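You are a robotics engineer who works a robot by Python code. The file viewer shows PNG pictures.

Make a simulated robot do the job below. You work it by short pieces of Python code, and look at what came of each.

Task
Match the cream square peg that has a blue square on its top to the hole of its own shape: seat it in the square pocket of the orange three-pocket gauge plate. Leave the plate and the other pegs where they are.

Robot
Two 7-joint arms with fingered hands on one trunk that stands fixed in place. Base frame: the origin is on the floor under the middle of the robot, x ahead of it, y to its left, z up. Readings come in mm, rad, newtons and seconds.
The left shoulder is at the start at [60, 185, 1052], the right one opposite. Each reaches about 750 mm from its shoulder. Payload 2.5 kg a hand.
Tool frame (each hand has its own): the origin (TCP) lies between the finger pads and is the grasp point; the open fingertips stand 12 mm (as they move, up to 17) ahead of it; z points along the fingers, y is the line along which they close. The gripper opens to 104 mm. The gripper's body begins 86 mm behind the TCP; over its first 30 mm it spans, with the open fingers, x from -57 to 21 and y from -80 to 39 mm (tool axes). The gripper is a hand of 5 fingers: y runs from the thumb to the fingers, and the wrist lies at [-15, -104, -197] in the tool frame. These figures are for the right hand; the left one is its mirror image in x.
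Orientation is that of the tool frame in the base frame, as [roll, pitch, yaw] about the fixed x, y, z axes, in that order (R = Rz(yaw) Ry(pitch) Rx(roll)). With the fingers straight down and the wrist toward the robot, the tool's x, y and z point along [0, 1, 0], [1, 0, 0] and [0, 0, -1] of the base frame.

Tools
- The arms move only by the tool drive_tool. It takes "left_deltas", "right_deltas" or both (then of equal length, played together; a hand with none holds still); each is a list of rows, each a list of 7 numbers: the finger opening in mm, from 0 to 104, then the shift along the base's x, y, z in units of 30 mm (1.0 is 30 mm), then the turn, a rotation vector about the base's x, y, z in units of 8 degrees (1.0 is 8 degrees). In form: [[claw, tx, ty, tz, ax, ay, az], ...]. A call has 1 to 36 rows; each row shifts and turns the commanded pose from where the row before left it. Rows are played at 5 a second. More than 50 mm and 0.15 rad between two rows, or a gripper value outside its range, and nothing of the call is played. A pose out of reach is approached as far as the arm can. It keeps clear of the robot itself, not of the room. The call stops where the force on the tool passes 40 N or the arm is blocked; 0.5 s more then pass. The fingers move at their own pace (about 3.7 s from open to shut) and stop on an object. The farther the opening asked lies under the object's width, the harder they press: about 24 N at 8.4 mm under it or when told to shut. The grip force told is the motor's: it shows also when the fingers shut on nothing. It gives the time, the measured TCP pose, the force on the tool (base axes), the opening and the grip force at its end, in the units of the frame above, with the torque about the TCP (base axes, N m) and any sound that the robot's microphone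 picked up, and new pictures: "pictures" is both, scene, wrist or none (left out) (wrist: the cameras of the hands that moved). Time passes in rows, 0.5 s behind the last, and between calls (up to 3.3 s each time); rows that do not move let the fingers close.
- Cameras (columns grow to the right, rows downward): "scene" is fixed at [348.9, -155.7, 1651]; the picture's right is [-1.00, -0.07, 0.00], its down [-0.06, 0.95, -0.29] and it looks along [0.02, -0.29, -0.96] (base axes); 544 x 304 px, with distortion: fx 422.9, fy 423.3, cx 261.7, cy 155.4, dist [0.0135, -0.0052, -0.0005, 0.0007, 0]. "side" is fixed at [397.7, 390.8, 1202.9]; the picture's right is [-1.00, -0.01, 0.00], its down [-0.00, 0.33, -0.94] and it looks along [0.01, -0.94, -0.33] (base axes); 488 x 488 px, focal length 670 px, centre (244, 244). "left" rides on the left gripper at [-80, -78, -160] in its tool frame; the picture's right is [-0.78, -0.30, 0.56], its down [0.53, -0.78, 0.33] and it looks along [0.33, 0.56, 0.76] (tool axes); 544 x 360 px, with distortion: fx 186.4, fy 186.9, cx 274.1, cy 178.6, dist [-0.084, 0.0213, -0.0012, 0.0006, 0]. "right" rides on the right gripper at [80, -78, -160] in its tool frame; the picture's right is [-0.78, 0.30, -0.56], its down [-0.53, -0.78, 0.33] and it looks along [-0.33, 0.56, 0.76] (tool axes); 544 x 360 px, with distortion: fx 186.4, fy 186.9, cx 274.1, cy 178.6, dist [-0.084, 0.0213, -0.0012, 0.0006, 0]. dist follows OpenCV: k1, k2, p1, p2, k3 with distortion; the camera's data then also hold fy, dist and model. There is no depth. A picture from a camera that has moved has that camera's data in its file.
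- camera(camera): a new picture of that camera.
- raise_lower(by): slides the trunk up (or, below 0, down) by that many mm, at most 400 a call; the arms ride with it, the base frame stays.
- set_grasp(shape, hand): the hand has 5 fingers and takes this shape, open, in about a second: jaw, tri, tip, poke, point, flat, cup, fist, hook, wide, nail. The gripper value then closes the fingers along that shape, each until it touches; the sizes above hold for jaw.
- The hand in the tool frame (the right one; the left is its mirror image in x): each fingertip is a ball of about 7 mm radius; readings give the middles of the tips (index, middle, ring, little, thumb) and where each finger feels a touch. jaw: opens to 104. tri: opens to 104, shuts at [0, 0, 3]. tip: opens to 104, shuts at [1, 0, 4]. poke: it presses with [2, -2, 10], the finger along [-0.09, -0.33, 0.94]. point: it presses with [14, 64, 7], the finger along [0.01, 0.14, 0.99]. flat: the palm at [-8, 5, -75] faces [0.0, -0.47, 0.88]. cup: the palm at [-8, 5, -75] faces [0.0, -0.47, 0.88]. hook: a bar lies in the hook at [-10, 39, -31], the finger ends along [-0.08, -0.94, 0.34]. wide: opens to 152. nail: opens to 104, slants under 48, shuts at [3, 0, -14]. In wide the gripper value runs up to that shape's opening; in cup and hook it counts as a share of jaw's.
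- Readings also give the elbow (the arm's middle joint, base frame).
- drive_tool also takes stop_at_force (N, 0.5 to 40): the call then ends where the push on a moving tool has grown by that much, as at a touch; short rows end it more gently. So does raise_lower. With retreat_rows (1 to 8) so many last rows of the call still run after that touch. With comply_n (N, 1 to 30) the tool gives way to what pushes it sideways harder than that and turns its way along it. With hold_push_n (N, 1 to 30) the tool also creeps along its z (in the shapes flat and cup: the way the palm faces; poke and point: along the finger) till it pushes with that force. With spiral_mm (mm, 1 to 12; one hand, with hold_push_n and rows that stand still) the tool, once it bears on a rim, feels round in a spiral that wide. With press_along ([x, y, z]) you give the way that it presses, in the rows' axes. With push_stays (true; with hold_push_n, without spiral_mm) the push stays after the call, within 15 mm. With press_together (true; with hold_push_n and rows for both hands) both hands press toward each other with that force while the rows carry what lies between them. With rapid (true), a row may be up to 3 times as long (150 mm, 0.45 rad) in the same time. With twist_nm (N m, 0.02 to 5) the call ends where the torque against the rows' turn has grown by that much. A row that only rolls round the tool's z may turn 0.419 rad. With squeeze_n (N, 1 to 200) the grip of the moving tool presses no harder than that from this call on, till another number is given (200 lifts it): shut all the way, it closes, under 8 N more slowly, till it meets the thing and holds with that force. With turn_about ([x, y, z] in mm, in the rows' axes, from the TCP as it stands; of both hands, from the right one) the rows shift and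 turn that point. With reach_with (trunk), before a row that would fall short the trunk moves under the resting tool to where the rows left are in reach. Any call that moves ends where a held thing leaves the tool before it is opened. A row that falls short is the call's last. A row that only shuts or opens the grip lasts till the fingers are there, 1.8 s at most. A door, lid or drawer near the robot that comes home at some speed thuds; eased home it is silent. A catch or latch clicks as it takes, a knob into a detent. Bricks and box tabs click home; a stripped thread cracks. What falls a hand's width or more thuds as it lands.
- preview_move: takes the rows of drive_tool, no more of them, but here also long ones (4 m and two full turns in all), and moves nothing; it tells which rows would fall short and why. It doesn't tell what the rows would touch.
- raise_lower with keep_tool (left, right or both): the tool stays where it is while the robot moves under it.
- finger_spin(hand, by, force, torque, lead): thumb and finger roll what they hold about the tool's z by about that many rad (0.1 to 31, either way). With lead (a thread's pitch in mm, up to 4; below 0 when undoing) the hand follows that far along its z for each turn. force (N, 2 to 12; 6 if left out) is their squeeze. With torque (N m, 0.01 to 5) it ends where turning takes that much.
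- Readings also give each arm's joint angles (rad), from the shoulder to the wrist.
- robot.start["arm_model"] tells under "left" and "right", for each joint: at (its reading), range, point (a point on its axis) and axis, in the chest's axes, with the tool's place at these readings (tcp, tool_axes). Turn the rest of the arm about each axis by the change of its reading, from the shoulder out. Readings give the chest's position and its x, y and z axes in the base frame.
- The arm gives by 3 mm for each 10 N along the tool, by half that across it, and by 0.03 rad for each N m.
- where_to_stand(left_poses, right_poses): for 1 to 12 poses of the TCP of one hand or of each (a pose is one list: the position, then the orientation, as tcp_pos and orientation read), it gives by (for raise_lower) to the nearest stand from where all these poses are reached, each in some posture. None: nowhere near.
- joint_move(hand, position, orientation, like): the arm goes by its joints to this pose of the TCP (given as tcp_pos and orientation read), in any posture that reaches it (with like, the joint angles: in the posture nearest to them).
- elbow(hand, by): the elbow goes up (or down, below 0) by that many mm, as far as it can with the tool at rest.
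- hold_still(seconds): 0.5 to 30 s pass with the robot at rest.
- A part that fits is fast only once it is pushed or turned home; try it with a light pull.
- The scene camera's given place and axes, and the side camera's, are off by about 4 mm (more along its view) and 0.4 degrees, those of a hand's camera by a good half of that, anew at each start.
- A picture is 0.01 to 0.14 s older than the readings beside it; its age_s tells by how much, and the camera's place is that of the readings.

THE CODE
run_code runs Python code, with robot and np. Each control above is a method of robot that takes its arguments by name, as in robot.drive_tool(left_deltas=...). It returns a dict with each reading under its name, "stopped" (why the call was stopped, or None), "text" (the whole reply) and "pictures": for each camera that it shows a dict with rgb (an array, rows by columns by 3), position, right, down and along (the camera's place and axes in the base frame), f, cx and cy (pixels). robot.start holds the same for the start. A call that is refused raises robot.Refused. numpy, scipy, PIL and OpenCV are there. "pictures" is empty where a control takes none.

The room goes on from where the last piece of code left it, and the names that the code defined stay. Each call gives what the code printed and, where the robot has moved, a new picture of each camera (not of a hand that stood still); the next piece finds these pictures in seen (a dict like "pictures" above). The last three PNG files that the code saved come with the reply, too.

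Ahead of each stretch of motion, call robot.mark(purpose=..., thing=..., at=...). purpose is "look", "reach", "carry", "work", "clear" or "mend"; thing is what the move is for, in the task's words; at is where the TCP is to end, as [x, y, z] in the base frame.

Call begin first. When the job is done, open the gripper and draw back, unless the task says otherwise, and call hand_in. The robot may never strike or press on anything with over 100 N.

Request:
begin()

```text
The code runs in /workdir/runs/start0.
clock: 0.0
left_tcp_pos: [510.0, -85.2, 1055.7]
left_orientation: [-3.139, -0.003, 1.571]
left_force: [0.3, 0.5, 0.3]
left_moment: [-0.01, -0.01, 0.03]
left_grip_width: 103.5
left_grip_force: 0.1
left_shape: jaw
left_fingertips: [[-5.9, 57.9, 2.8], [10.9, 59.4, 3.9], [27.5, 60.3, -0.4], [42.9, 56.6, -19.3], [0.1, -58.9, 2.8]]
left_joint angles: [2.082, -0.042, -1.536, 1.077, -1.709, 1.541, -2.023]
left_elbow: [296.4, 156.5, 1184.9]
right_tcp_pos: [270.2, -393.6, 984.2]
right_orientation: [-3.141, 0.0, 1.57]
right_force: [0.5, 0.2, -0.6]
right_moment: [-0.01, 0.0, 0.03]
right_grip_width: 103.6
right_grip_force: 0.1
right_shape: jaw
right_fingertips: [[6.3, 57.4, 3.3], [-11.6, 58.6, 4.4], [-28.3, 58.9, 0.0], [-43.4, 57.3, -19.3], [-0.4, -58.8, 2.2]]
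right_joint angles: [0.984, 2.402, -0.806, 2.189, 2.138, -0.937, -0.054]
right_elbow: [-89.9, -379.2, 1167.3]
trunk travel left (down, up): [-607.0, 243.0]
chest position: [3.0, -1.8, 1052.2]
chest axes: [[1.0, -0.0004, -0.0024], [0.0004, 1.0, 0.0022], [0.0024, -0.0022, 1.0]]
at 0 s; pictures: scene, right, left, side
```

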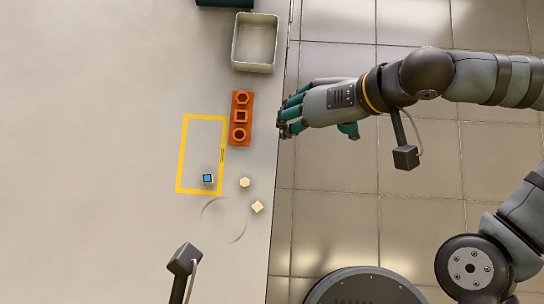

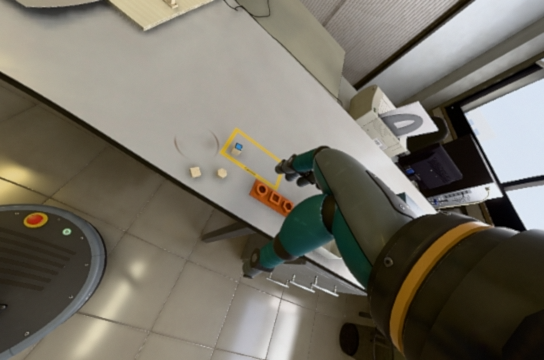

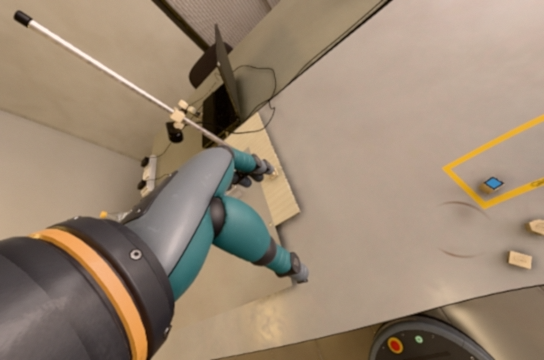

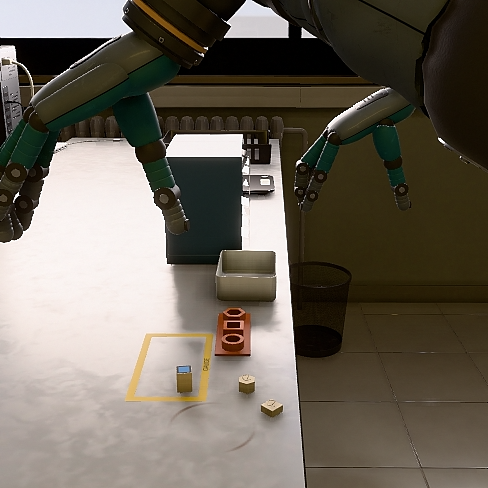

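```python
from PIL import Image
import cv2
S=robot.start
print(S.keys())
for k,p in S['pictures'].items():
    print(k,{a:(b if a!='rgb' else b.shape) for a,b in p.items()})
def crop(p,box,s,name):
    im=Image.fromarray(p['rgb'] if isinstance(p,dict) else p).crop(box)
    im=im.resize((im.width*s,im.height*s),Image.BICUBIC); im.save(name)
crop(S['pictures']['scene'],(170,80,290,220),7,'a.png')
crop(S['pictures']['side'],(160,295,300,425),7,'b.png')
crop(S['pictures']['right'],(180,120,310,230),7,'c.png')
print(S['arm_model'])
```

```text
dict_keys(['stopped', 'text', 'clock', 'left_tcp_pos', 'left_orientation', 'left_force', 'left_moment', 'left_grip_width', 'left_grip_force', 'left_shape', 'left_fingertips', 'left_joint angles', 'left_elbow', 'right_tcp_pos', 'right_orientation', 'right_force', 'right_moment', 'right_grip_width', 'right_grip_force', 'right_shape', 'right_fingertips', 'right_joint angles', 'right_elbow', 'trunk travel left (down, up)', 'chest position', 'chest axes', 'pictures', 'arm_model'])
scene {'position': array([ 348.9, -155.7, 1651. ]), 'right': array([-0.9978, -0.0665,  0.    ]), 'down': array([-0.0636,  0.9545, -0.2914]), 'along': array([ 0.0194, -0.2907, -0.9566]), 'f': 422.9, 'cx': 261.7, 'cy': 155.4, 'fy': 423.3, 'dist': array([ 0.0135, -0.0052, -0.0005,  0.0007,  0.    ]), 'model': 'radial', 'age_s': 0.105, 'rgb': (304, 544, 3)}
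right {'position': array([ 192.5, -311.8, 1143.7]), 'right': array([ 0.2949, -0.7769,  0.5563]), 'down': array([-0.7785, -0.5329, -0.3314]), 'along': array([ 0.5539, -0.3353, -0.7621]), 'f': 186.4, 'cx': 274.1, 'cy': 178.6, 'fy': 186.9, 'dist': array([-0.084 ,  0.0213, -0.0012,  0.0006,  0.    ]), 'model': 'radial', 'age_s': 0.051, 'rgb': (360, 544, 3)}
left {'position': array([ 433.4, -165.5, 1215.2]), 'right': array([-0.2965, -0.7747, -0.5585]), 'down': array([-0.777 ,  0.5357, -0.3306]), 'along': array([ 0.5554,  0.336 , -0.7608]), 'f': 186.4, 'cx': 274.1, 'cy': 178.6, 'fy': 186.9, 'dist': array([-0.084 ,  0.0213, -0.0012,  0.0006,  0.    ]), 'model': 'radial', 'age_s': 0.026, 'rgb': (360, 544, 3)}
side {'position': array([ 397.7,  390.8, 1202.9]), 'right': array([-1.    , -0.0068,  0.    ]), 'down': array([-0.0022,  0.3298, -0.944 ]), 'along': array([ 0.0064, -0.944 , -0.3298]), 'f': 670.4, 'cx': 244.0, 'cy': 244.0, 'age_s': 0.08, 'rgb': (488, 488, 3)}
{'left': {'at': [2.08305, -0.04189, -1.53659, 1.07722, -1.70798, 1.54095, -2.02196], 'range': [[-1.15192, 2.96706], [-0.40143, 2.56563], [-2.56563, 2.56563], [0.03491, 2.51327], [-2.86234, 2.86234], [-2.00713, 2.00713], [-3.00197, 3.00197]], 'point': [[57.5, 127.1, -0.2], [57.5, 187.3, -0.3], [127.9, 184.0, 39.5], [291.2, 156.4, 132.7], [336.8, 91.8, 161.1], [400.1, -64.0, 203.3], [433.4, -64.2, 159.5]], 'axis': [[0.0, -1.0, 0.0022], [-0.4922, 0.0019, 0.8705], [-0.8697, 0.0408, -0.4918], [0.4906, -0.0362, -0.8706], [-0.3651, 0.8987, -0.2431], [0.7167, 0.438, 0.5427], [-0.6048, 0.0029, 0.7964]], 'slides': [False, False, False, False, False, False, False], 'tcp': [505.3, -79.7, 6.5], 'tool_axes': [[0.0, 1.0, -0.0036], [1.0, 0.0, 0.0037], [0.0037, -0.0036, -1.0]]}, 'right': {'at': [0.98506, 2.40227, -0.80687, 2.18934, 2.13785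, -0.93811, -0.05358], 'range': [[-1.15192, 2.96706], [-0.40143, 2.56563], [-2.56563, 2.56563], [0.03491, 2.51327], [-2.86234, 2.86234], [-2.00713, 2.00713], [-3.00197, 3.00197]], 'point': [[57.5, -122.5, 0.4], [57.5, -182.7, 0.5], [7.5, -237.2, 33.6], [-93.3, -375.0, 117.0], [-12.7, -395.7, 128.6], [160.5, -403.3, 131.4], [193.7, -403.6, 87.6]], 'axis': [[0.0, -1.0, 0.0022], [-0.5508, -0.0019, -0.8346], [-0.6167, -0.6729, 0.4085], [0.0087, 0.5131, 0.8583], [0.9989, -0.044, 0.0161], [-0.0435, -0.9986, -0.0284], [0.6047, -0.0037, -0.7965]], 'slides': [False, False, False, False, False, False, False], 'tcp': [265.6, -389.2, -65.5], 'tool_axes': [[0.0009, 1.0, -0.0039], [1.0, -0.0009, 0.0036], [0.0036, -0.0039, -1.0]]}}
at 0 s; pictures: a.png, b.png, c.png
```

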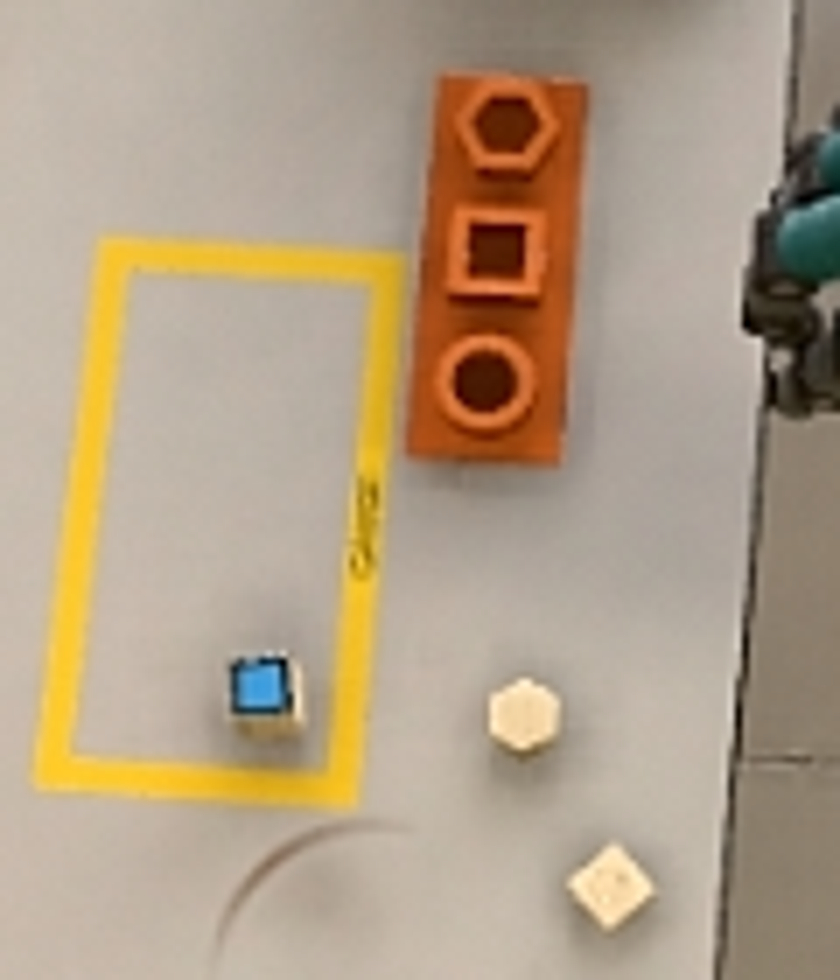

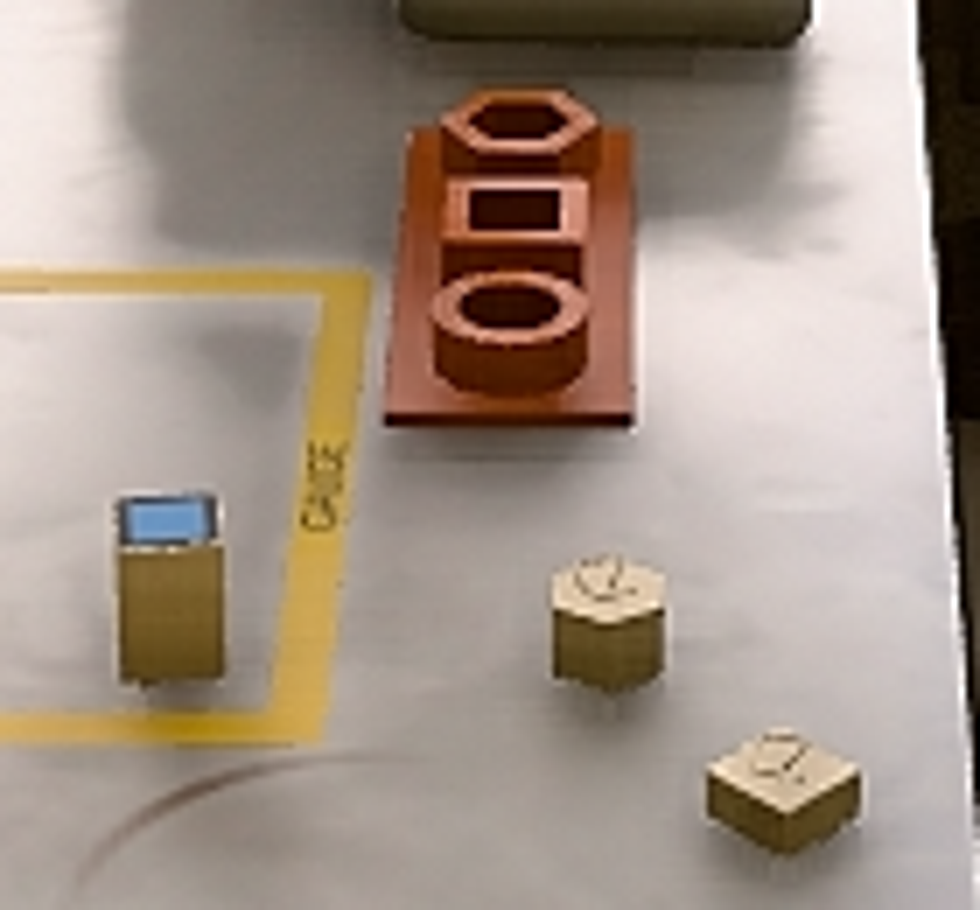

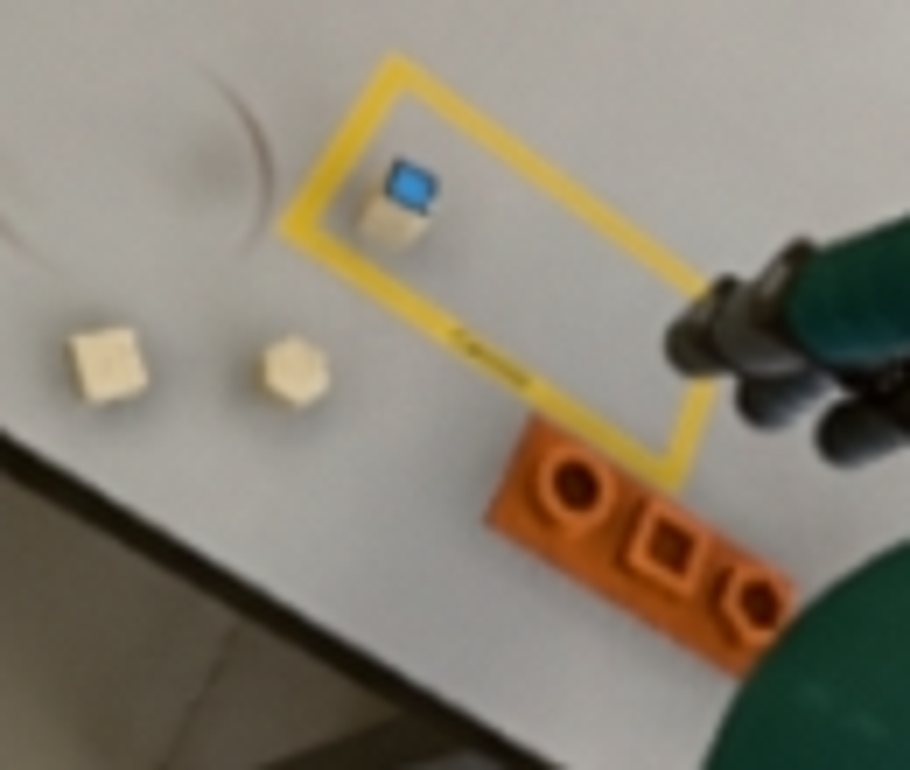

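```python
def avgpic(name,n=8):
    ps=[robot.camera(camera=name)['pictures'][name] for _ in range(n)]
    p=dict(ps[-1]); p['rgbf']=np.mean([q['rgb'].astype(float) for q in ps],0); p['rgb']=np.clip(p['rgbf']+.5,0,255).astype(np.uint8)
    return p
def KD(p):
    return np.array([[p['f'],0,p['cx']],[0,p.get('fy',p['f']),p['cy']],[0,0,1.]]), np.array(p.get('dist',np.zeros(5)),float)
def RR(p):
    R=np.array([p['right'],p['down'],p['along']],float); u,s,v=np.linalg.svd(R); return u@v
def ray(p,uv):
    K,D=KD(p); x=cv2.undistortPointsIter(np.array([[uv]],float),K,D,None,None,(3,100,1e-9))[0,0]
    d=RR(p).T@np.array([x[0],x[1],1]); return np.array(p['position'],float),d/np.linalg.norm(d)
def proj(p,X):
    K,D=KD(p); X=np.atleast_2d(X).astype(float); Y=(X-p['position'])@RR(p).T
    return cv2.projectPoints(Y,np.zeros(3),np.zeros(3),K,D)[0][:,0]
def tri(obs):
    A=np.zeros((3,3));b=np.zeros(3)
    for p,uv in obs:
        o,d=ray(p,uv);M=np.eye(3)-np.outer(d,d);A+=M;b+=M@o
    X=np.linalg.solve(A,b); return X,[np.round(proj(p,X)[0]-uv,2) for p,uv in obs]
def onz(p,uv,z):
    o,d=ray(p,uv); return o+d*(z-o[2])/d[2]
P0={k:avgpic(k) for k in ['scene','side','right','left']}
print(robot.camera(camera='scene')['text'])
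def c(box,s,x,y): return (box[0]+x/s-.5,box[1]+y/s-.5)
A=lambda x,y:(P0['scene'],c((170,80),7,x,y)); B=lambda x,y:(P0['side'],c((160,295),7,x,y)); C=lambda x,y:(P0['right'],c((180,120),7,x,y))
for n,o in dict(peg=[A(260,685),B(167,520),C(411,186)],sq=[A(497,250),B(514,209),C(673,543)],rd=[A(485,381),B(510,307),C(577,485)],hx=[A(507,122),B(518,120),C(762,603)],y1=[A(357,808),B(325,742),C(278,230)],y2=[A(405,254),B(371,273),C(683,492)]).items():
    print(n,tri(o),tri(o[:2])[0])
crop(P0['scene'],(222,85,262,150),14,'a.png')
crop(P0['side'],(205,300,265,362),14,'b.png')
crop(P0['left'],(430,100,544,280),6,'c.png')
```

```text
taken
peg (array([ 480.17274411, -359.00368244,  774.6363279 ]), [array([-0.13,  2.94]), array([-0.41, -1.04]), array([1.85, 1.34])]) [ 481.0028764  -366.84495975  768.70928659]
sq (array([ 421.72146235, -508.87561983,  763.45766234]), [array([-0.61,  3.26]), array([-1.  , -0.75]), array([2.01, 1.85])]) [ 420.99700563 -519.38341836  757.13240624]
rd (array([ 421.30809433, -464.70646257,  762.96569994]), [array([-0.32,  3.11]), array([-0.88, -0.7 ]), array([2.02, 1.59])]) [ 420.9943206  -474.13981087  757.05837328]
hx (array([ 422.01252234, -554.50395198,  762.20137276]), [array([-0.52,  3.18]), array([-1.06, -0.33]), array([2.14, 1.72])]) [ 421.26271686 -564.89067947  756.86461579]
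y1 (array([ 450.50337981, -329.28478105,  747.80966034]), [array([-0.25,  2.51]), array([-0.62, -1.44]), array([1.33, 1.39])]) [ 450.73509428 -336.06013189  741.50114772]
y2 (array([ 452.9677495 , -512.74453957,  747.00755173]), [array([-0.55,  2.96]), array([-1.32, -1.16]), array([1.48, 1.81])]) [ 452.38757968 -522.88311503  740.04124444]
at 0 s; pictures: a.png, b.png, c.png
```

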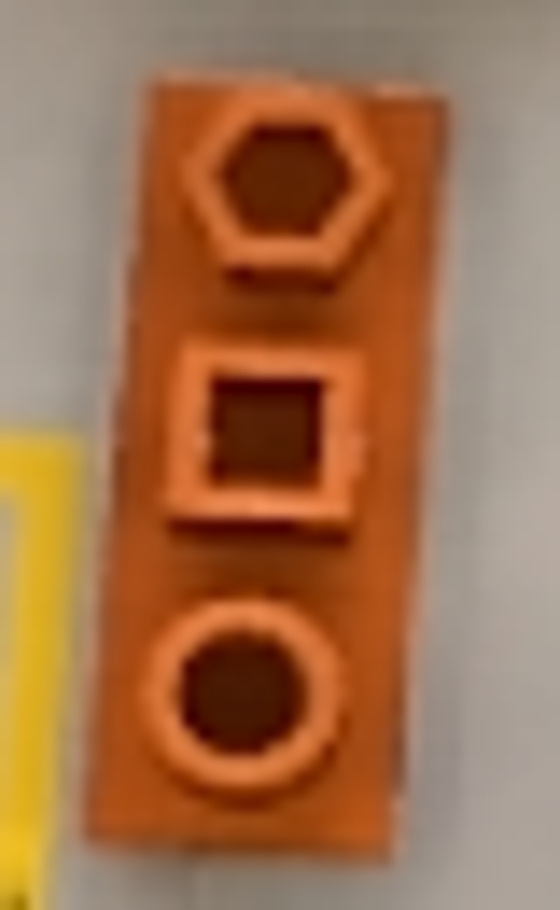

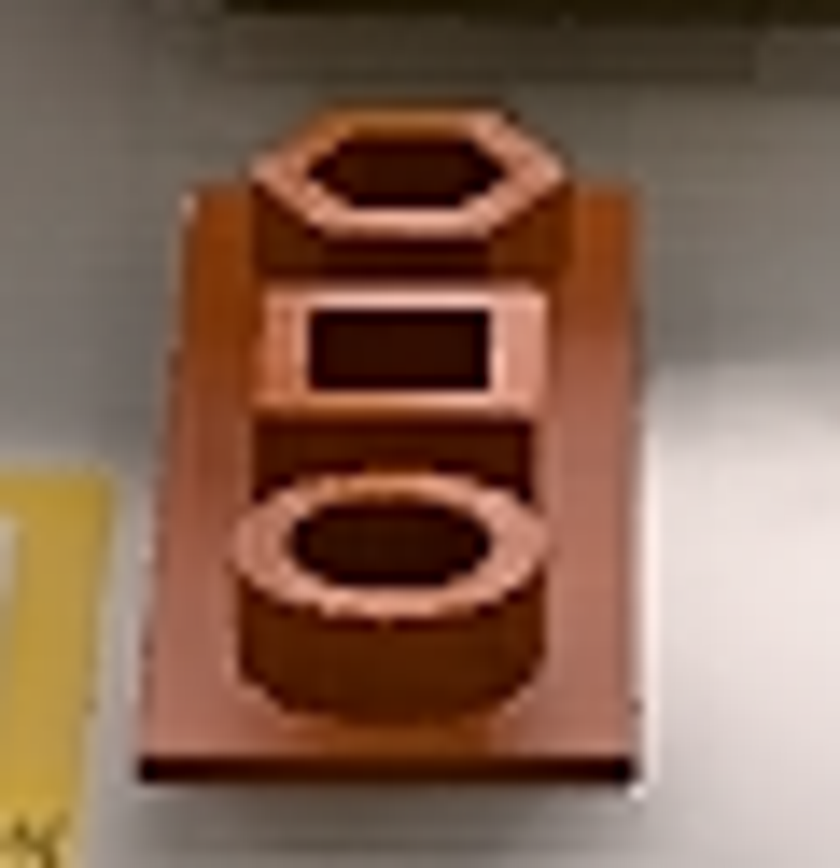

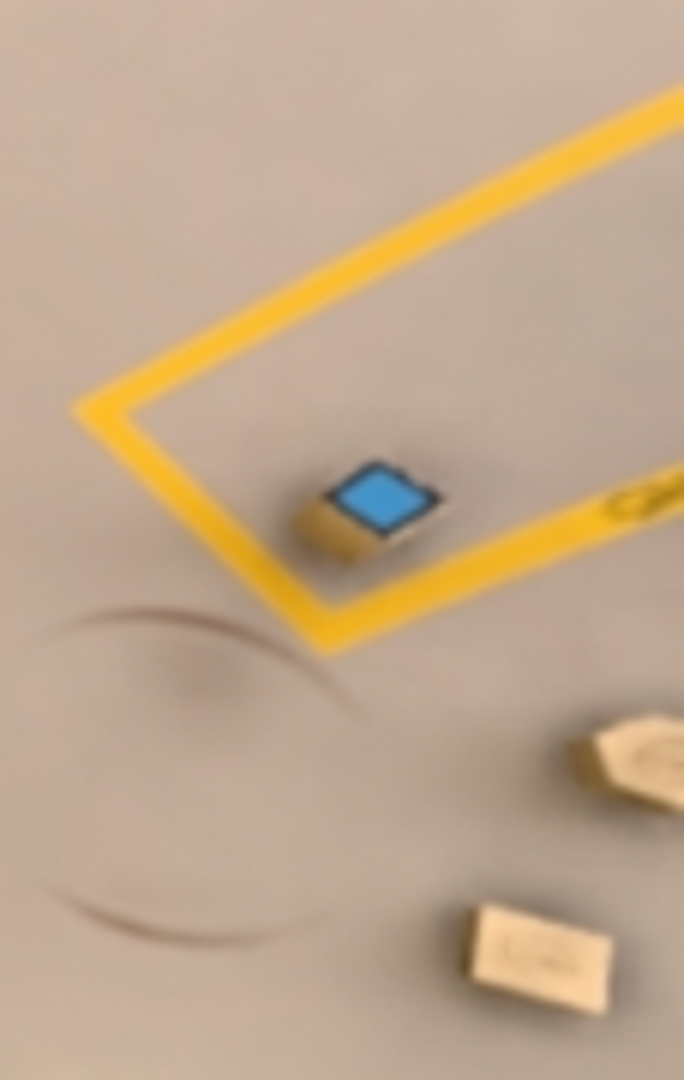

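```python
def tile(items,name,s=16):
    ims=[Image.fromarray(p['rgb']).crop(b) for p,b in items]
    ims=[i.resize((i.width*s,i.height*s),Image.BICUBIC) for i in ims]
    W=sum(i.width for i in ims);H=max(i.height for i in ims);o=Image.new('RGB',(W,H));x=0
    for i in ims:o.paste(i,(x,0));x+=i.width
    o.save(name)
tile([(P0['scene'],(196,166,220,192)),(P0['side'],(170,360,198,398)),(P0['right'],(226,137,250,161))],'a.png')
crop(P0['side'],(115,325,225,410),9,'b.png')
crop(P0['side'],(280,80,440,220),6,'c.png')
```

```text
at 0 s; pictures: a.png, b.png, c.png
```

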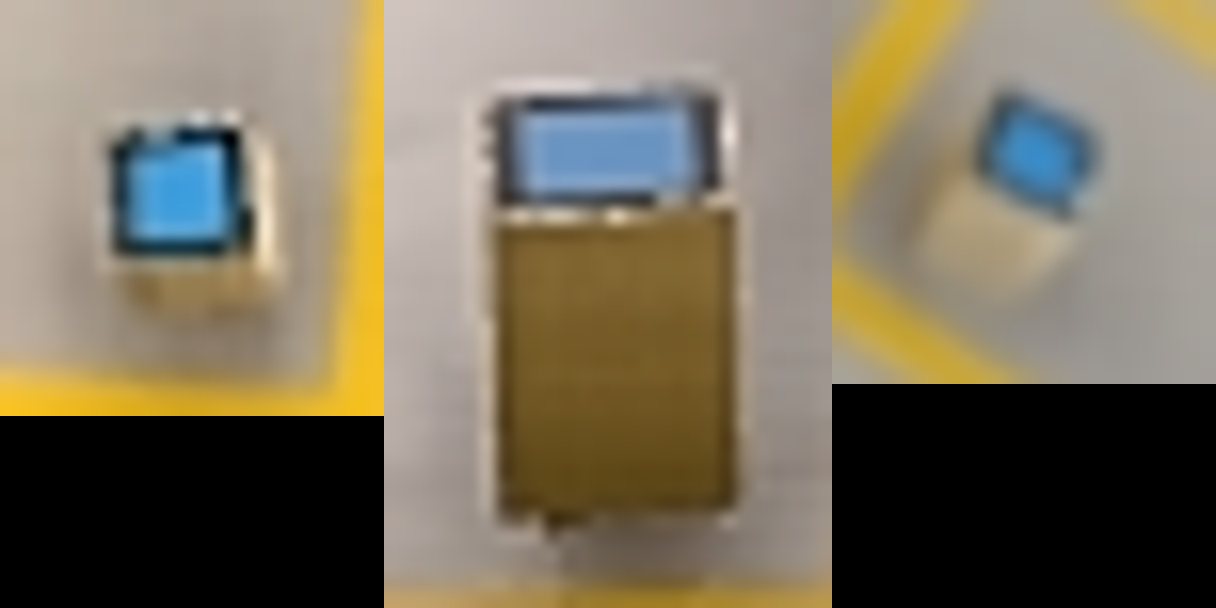

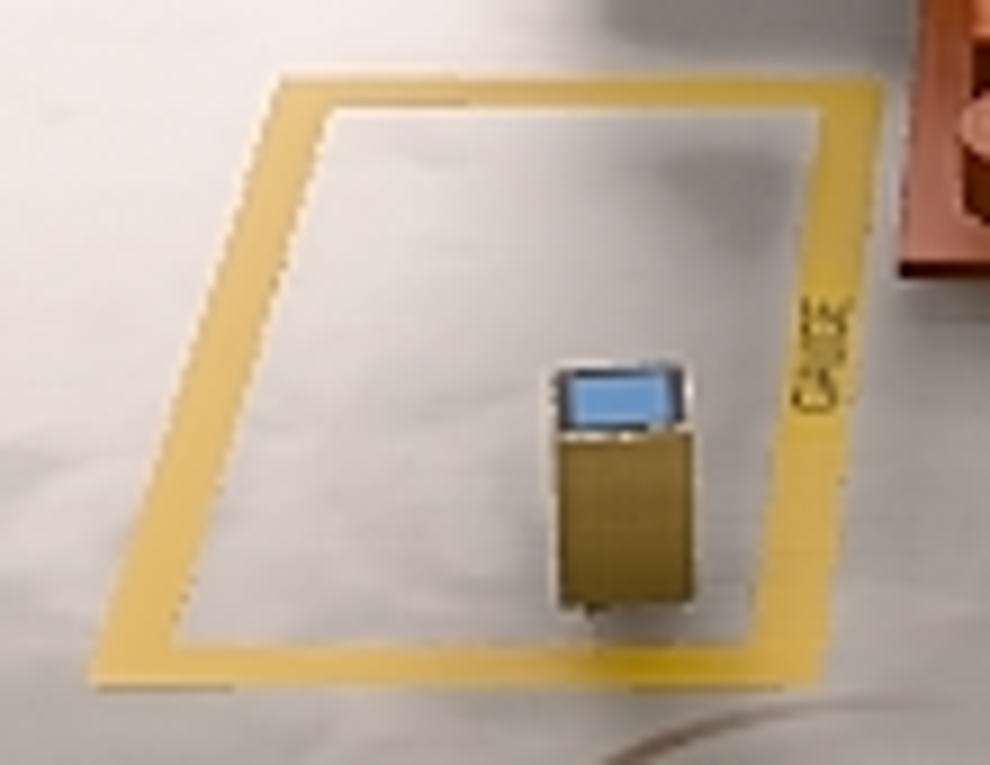

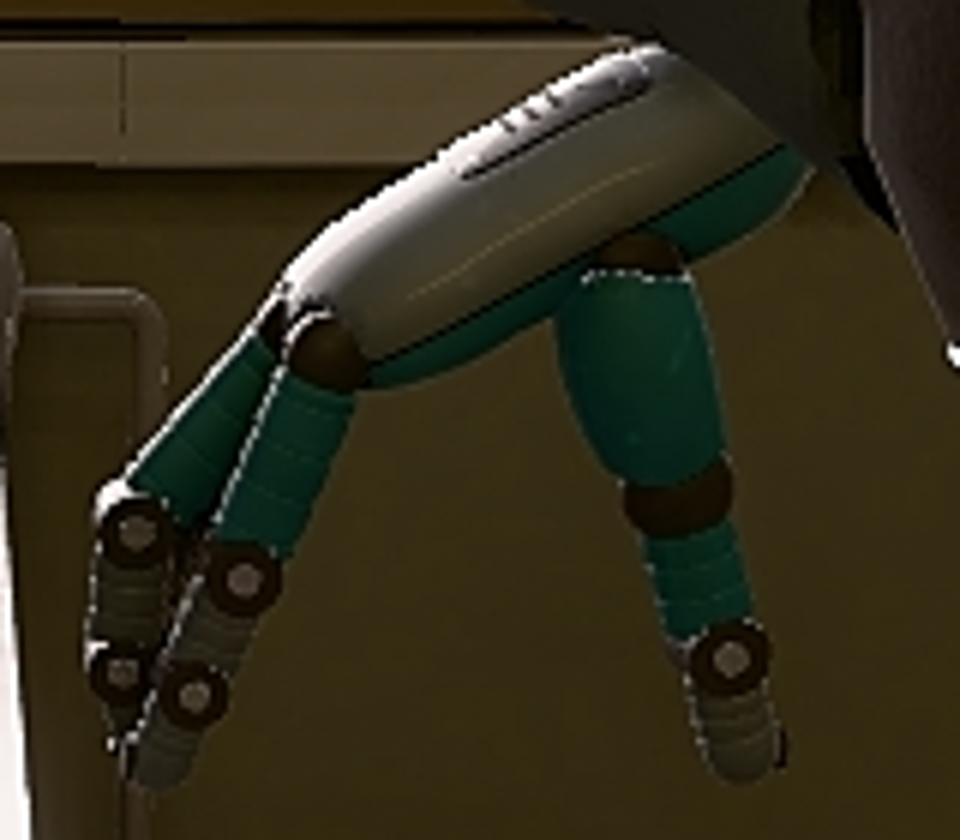

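```python
from scipy.spatial.transform import Rotation as Rot
from scipy.optimize import least_squares
np.set_printoptions(precision=2,suppress=True)
for k in P0:P0[k]['name']=k
def adj(p,d):
    R=RR(p); q=dict(p); R2=Rot.from_rotvec(d[3:]).as_matrix()@R
    q['position']=p['position']+R.T@d[:3]; q['right'],q['down'],q['along']=R2; return q
def mk(p,o,s): return lambda x,y:(p,np.array(c(o,s,x,y)))
A=mk(P0['scene'],(170,80),7);B=mk(P0['side'],(160,295),7);C=mk(P0['right'],(180,120),7);L=mk(P0['left'],(430,100),6)
B2=mk(P0['side'],(115,325),9);A3=mk(P0['scene'],(222,85),14);B3=mk(P0['side'],(205,300),14);B4=mk(P0['side'],(280,80),6)
OBS=dict(peg=[mk(P0['scene'],(196,166),16)(179,191),mk(P0['side'],(170,360),16)(606-384,152),mk(P0['right'],(226,137),16)(1037-832,153),L(383,498)],
 sq=[A3(267,428),B3(401,349),C(673,543)],rd=[A3(243,691),B3(390,543),C(577,485)],hx=[A3(287,179),B3(408,172),C(762,603)],
 y1=[A(357,808),B2(820,687),C(278,230),L(326,657)],y2=[A(405,254),B2(882,76),C(683,492)],
 y3=[A(33,787),B2(88,685),C(393,53),L(70,406)],y4=[A(101,236),B2(280,74)],
 i1=[A(328,773),B2(750,647),C(320,220),L(331,609)],i3=[A(71,757),B2(168,646),C(403,88),L(125,410)],
 i2=[A(372,283),B2(818,109),C(667,457)],
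 hp=[A(524,714),B(609,590),C(297,368)],sp=[A(612,886),B(784,772),C(108,362),L(543,958)])
def toolR(r,h='right'): return Rot.from_euler('xyz',r[h+'_orientation']).as_matrix()
def tips(r,h='right'): return np.array(r[h+'_tcp_pos'])+np.array(r[h+'_fingertips'])@toolR(r,h).T
T=tips(S)
KNOWN=[(T[4],B4(738,748),1.2),(T[0],B4(160,757),1.2)]
names=['scene','side','right','left']
def BA():
    keys=list(OBS); X0=np.array([tri(OBS[k])[0] for k in keys])
    def f(v):
        D=dict(zip(names,v[:24].reshape(4,6)));X=v[25:].reshape(-1,3);r=[]
        for n in names:
            s=1 if n in('scene','side') else .6
            r+=list(D[n]/(s*np.array([3,3,5,.005,.005,.005])))
        for k,x in zip(keys,X):
            for p,uv in OBS[k]: r+=list((proj(adj(p,D[p['name']]),x)[0]-uv)/.35)
            if k[0] in 'yi': r.append((x[2]-v[24])/.2)
        for x,(p,uv),s in KNOWN: r+=list((proj(adj(p,D[p['name']]),x)[0]-uv)/s)
        return np.array(r)
    o=least_squares(f,np.r_[np.zeros(24),745,X0.ravel()],x_scale='jac')
    sd=np.sqrt(np.diag(np.linalg.inv(o.jac.T@o.jac)))
    D=dict(zip(names,o.x[:24].reshape(4,6)));X=dict(zip(keys,o.x[25:].reshape(-1,3)))
    print('cost',o.cost,len(o.fun)-len(o.x),'table',o.x[24],sd[24])
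    for n in names:print(n,D[n][:3],np.degrees(D[n][3:]))
    for k,s in zip(keys,sd[25:].reshape(-1,3)):print(k,X[k],s)
    return D,X,o.x[24]
D,X,zt=BA()
sd_=adj(P0['side'],D['side']); sc_=adj(P0['scene'],D['scene'])
print('pocket side',[onz(sd_,B3(*q)[1],X['sq'][2]) for q in [(310,309),(492,309),(490,390),(307,390)]])
print('pocket scene',[onz(sc_,A3(*q)[1],X['sq'][2]) for q in [(211,372),(329,378),(322,484),(206,479)]])
print('plate scene',[onz(sc_,A3(*q)[1],zt+3) for q in [(148,78),(450,97),(392,862),(84,843)]])
m=mk(P0['side'],(170,360),16)
print('peg side',[onz(sd_,m(q[0]-384,q[1])[1],X['peg'][2]) for q in [(497,224),(738,210)]],[onz(sd_,m(q[0]-384,q[1])[1],zt) for q in [(499,522),(740,512)]])
```

```text
cost 20.513866619137275 59 table 749.6441276637399 2.2790580115978183
scene [-0.15  3.23  2.16] [ 0.46  0.06 -0.12]
side [ 0.85 -1.25  0.98] [ 0.03  0.1  -0.03]
right [ 1.37  1.13 -6.52] [-0.   -0.05 -0.06]
left [0.39 0.48 0.76] [ 0.02 -0.02 -0.04]
peg [ 479.72 -354.04  776.79] [1.31 1.9  2.17]
sq [ 420.77 -503.68  765.74] [1.26 2.52 2.29]
rd [ 420.7  -459.59  765.51] [1.23 2.31 2.24]
hx [ 420.85 -547.87  765.35] [1.3  2.76 2.35]
y1 [ 450.38 -324.18  749.65] [1.24 1.81 2.28]
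y2 [ 451.85 -507.32  749.68] [1.35 2.51 2.29]
y3 [ 550.67 -324.15  749.63] [1.59 1.84 2.29]
y4 [ 551.21 -507.18  749.67] [1.71 2.55 2.29]
i1 [ 461.09 -334.35  749.69] [1.27 1.84 2.28]
i3 [ 540.84 -334.62  749.55] [1.55 1.87 2.29]
i2 [ 461.69 -496.01  749.65] [1.37 2.46 2.29]
hp [ 400.4  -353.32  763.59] [1.14 1.9  2.15]
sp [ 370.15 -303.56  757.8 ] [1.09 1.72 2.13]
pocket side [array([ 430.61, -513.03,  765.74]), array([ 411.28, -513.15,  765.74]), array([ 411.21, -493.93,  765.74]), array([ 430.29, -493.81,  765.74])]
pocket scene [array([ 430.3 , -513.34,  765.74]), array([ 411.34, -513.52,  765.74]), array([ 411.08, -495.34,  765.74]), array([ 429.6 , -495.01,  765.74])]
plate scene [array([ 446.15, -570.03,  752.64]), array([ 396.12, -569.81,  752.64]), array([ 396.02, -437.19,  752.64]), array([ 445.1 , -437.2 ,  752.64])]
peg side [array([ 487.19, -343.06,  776.79]), array([ 468.64, -345.31,  776.79])] [array([ 488.06, -343.98,  749.64]), array([ 469.24, -345.57,  749.64])]
at 0 s; pictures: none, as the robot has not moved
```

```python
def Rdown(yaw_deg): return Rot.from_euler('xyz',[np.pi,0,np.pi/2+np.radians(yaw_deg)]).as_matrix()
def rows_to(p0,R0,p1,R1,claw,n,ease=True):
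    t=np.linspace(0,1,n+1); s=(1-np.cos(np.pi*t))/2 if ease else t
    rv=np.degrees(Rot.from_matrix(R1@R0.T).as_rotvec()); d=np.array(p1,float)-np.array(p0,float)
    return [[float(claw)]+list(map(float,d*k/30))+list(map(float,rv*k/8)) for k in np.diff(s)]
def show(r):
    print('\n'.join(l for l in r['text'].split('\n') if not l.startswith('left_')))
tgt=np.array([479.5,-351.5,815.])
rows=rows_to(S['right_tcp_pos'],toolR(S),tgt,Rdown(6),40,13)
pv=robot.preview_move(right_deltas=rows+[[40,0,0,-40/30,0,0,0],[40,0,0,1,0,0,0],[40,-2,-5,0,0,0,-.75],[40,0,0,-1,0,0,0]]); print(pv['text'])
```

```text
every row is in reach
right fingertips at the last pose, as now bent (base frame): [[476.0, -494.0, 771.0], [477.0, -511.0, 770.0], [477.0, -528.0, 774.0], [475.0, -543.0, 793.0], [359.0, -501.0, 772.0]]
at 0 s; pictures: scene, side
```

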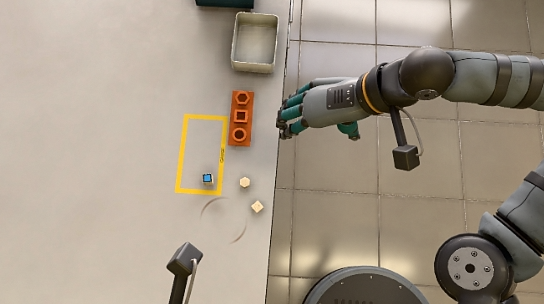

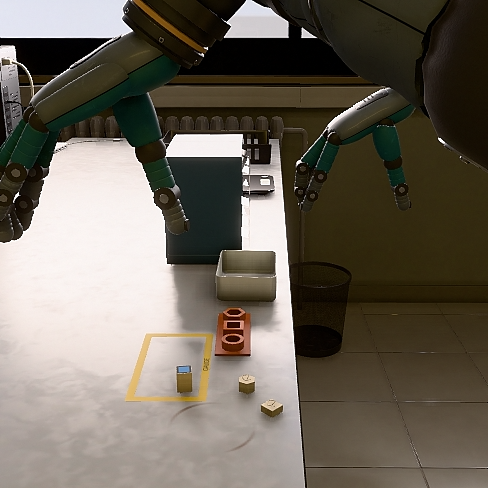

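```python
robot.mark(purpose='reach',thing='cream square peg with the blue square on top',at=tgt.tolist())
r=robot.set_grasp(shape='tri',hand='right'); show(r)
r=robot.drive_tool(right_deltas=rows_to(r['right_tcp_pos'],toolR(r),tgt,Rdown(6),40,13)); show(r)
r1=r
def grab(ns=('scene','side','right'),n=8):
    P={k:avgpic(k,n) for k in ns}
    for k in P:P[k]['name']=k
    return P
P1=grab()
print(tips(r))
for k in P1: print(k,proj(adj(P1[k],D[k]),np.array([X['peg'],X['sq']])))
crop(P1['side'],(130,290,270,410),7,'b.png')
crop(P1['right'],(190,110,420,290),5,'c.png')
```

```text
clock: 0.9
right_tcp_pos: [270.2, -393.6, 984.5]
right_orientation: [-3.141, -0.002, 1.57]
right_force: [-0.6, 0.3, 1.5]
right_moment: [0.01, 0.01, 0.01]
right_grip_width: 102.4
right_grip_force: 0.0
right_shape: tri
right_fingertips: [[8.6, 57.7, 2.6], [-9.2, 58.8, 3.4], [-24.7, -7.6, -50.2], [-35.7, -10.0, -54.7], [-0.4, -58.8, 2.2]]
right_joint angles: [0.984, 2.402, -0.806, 2.187, 2.14, -0.941, -0.054]
right_elbow: [-88.8, -381.8, 1166.4]
trunk travel left (down, up): [-607.0, 243.0]
chest position: [3.0, -1.8, 1052.2]
chest axes: [[1.0, 0.0001, -0.0024], [-0.0001, 1.0, 0.0022], [0.0024, -0.0022, 1.0]]
clock: 4.5
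right_tcp_pos: [478.5, -350.1, 813.5]
right_orientation: [-3.137, 0.005, 1.678]
right_force: [0.7, 0.4, -0.2]
right_moment: [-0.02, 0.02, -0.02]
right_grip_width: 39.8
right_grip_force: 0.1
right_shape: tri
right_fingertips: [[9.0, 26.5, 4.4], [-9.3, 27.0, 4.5], [-25.0, -7.3, -54.8], [-35.7, -8.2, -61.8], [-0.2, -28.0, 3.5]]
right_joint angles: [0.6, 1.255, -0.534, 1.751, 1.168, -1.079, 0.257]
right_elbow: [127.0, -437.4, 986.3]
right joints allow a turn about the tool's z of: [2.793, -1.571]
trunk travel left (down, up): [-607.0, 243.0]
chest position: [4.8, -4.1, 1051.5]
chest axes: [[1.0, 0.0, -0.0038], [0.0, 1.0, 0.0023], [0.0038, -0.0023, 1.0]]
[[ 503.87 -338.34  808.93]
 [ 506.32 -356.48  808.92]
 [ 474.14 -375.44  868.46]
 [ 474.42 -386.13  875.51]
 [ 450.67 -353.31  810.13]]
scene [[206.85 177.56]
 [240.46 115.33]]
side [[183.4  369.04]
 [233.11 324.38]]
right [[256.21 216.62]
 [317.68 313.21]]
at 4 s; pictures: scene, right, side, b.png, c.png
```

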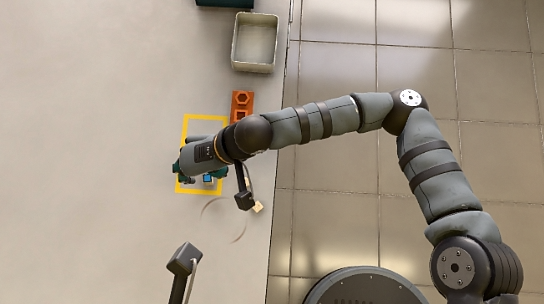

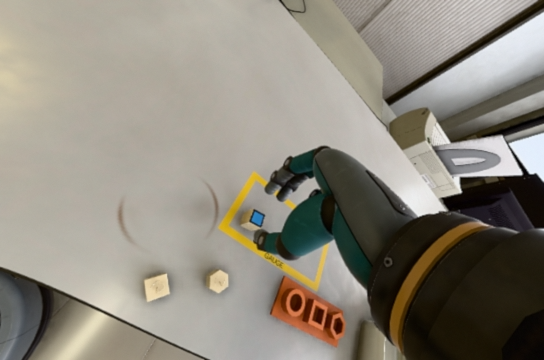

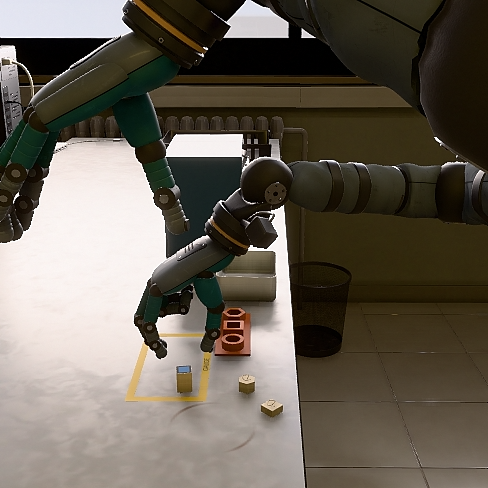

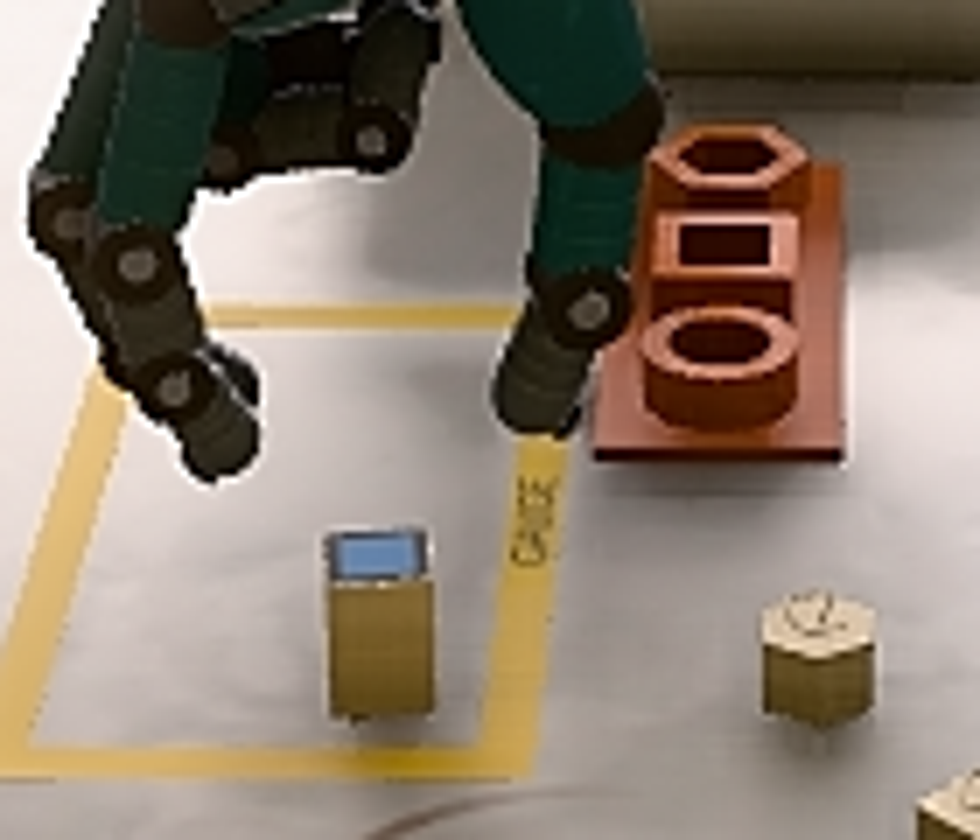

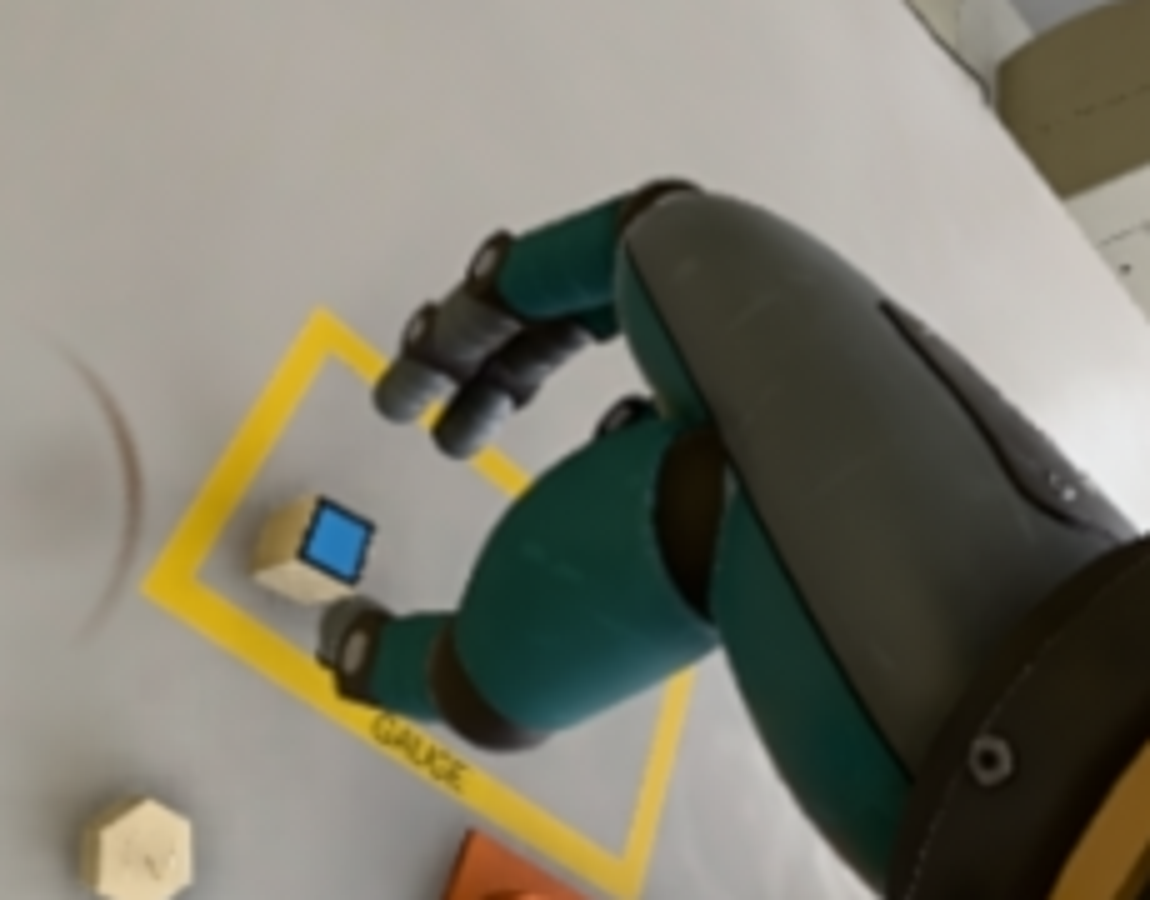

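```python
crop(P1['right'],(215,165,300,250),12,'a.png')
crop(P1['right'],(262,268,352,350),11,'b.png')
crop(P1['scene'],(165,150,235,200),12,'c.png')
for k in P1: print(k,proj(adj(P1[k],D[k]),tips(r1)[[0,1,4]]))
```

```text
scene [[192.25 180.63]
 [192.05 171.91]
 [218.94 174.98]]
side [[161.61 352.26]
 [161.45 345.23]
 [205.91 345.71]]
right [[268.44 186.72]
 [280.71 194.45]
 [259.27 234.74]]
at 4 s; pictures: a.png, b.png, c.png
```

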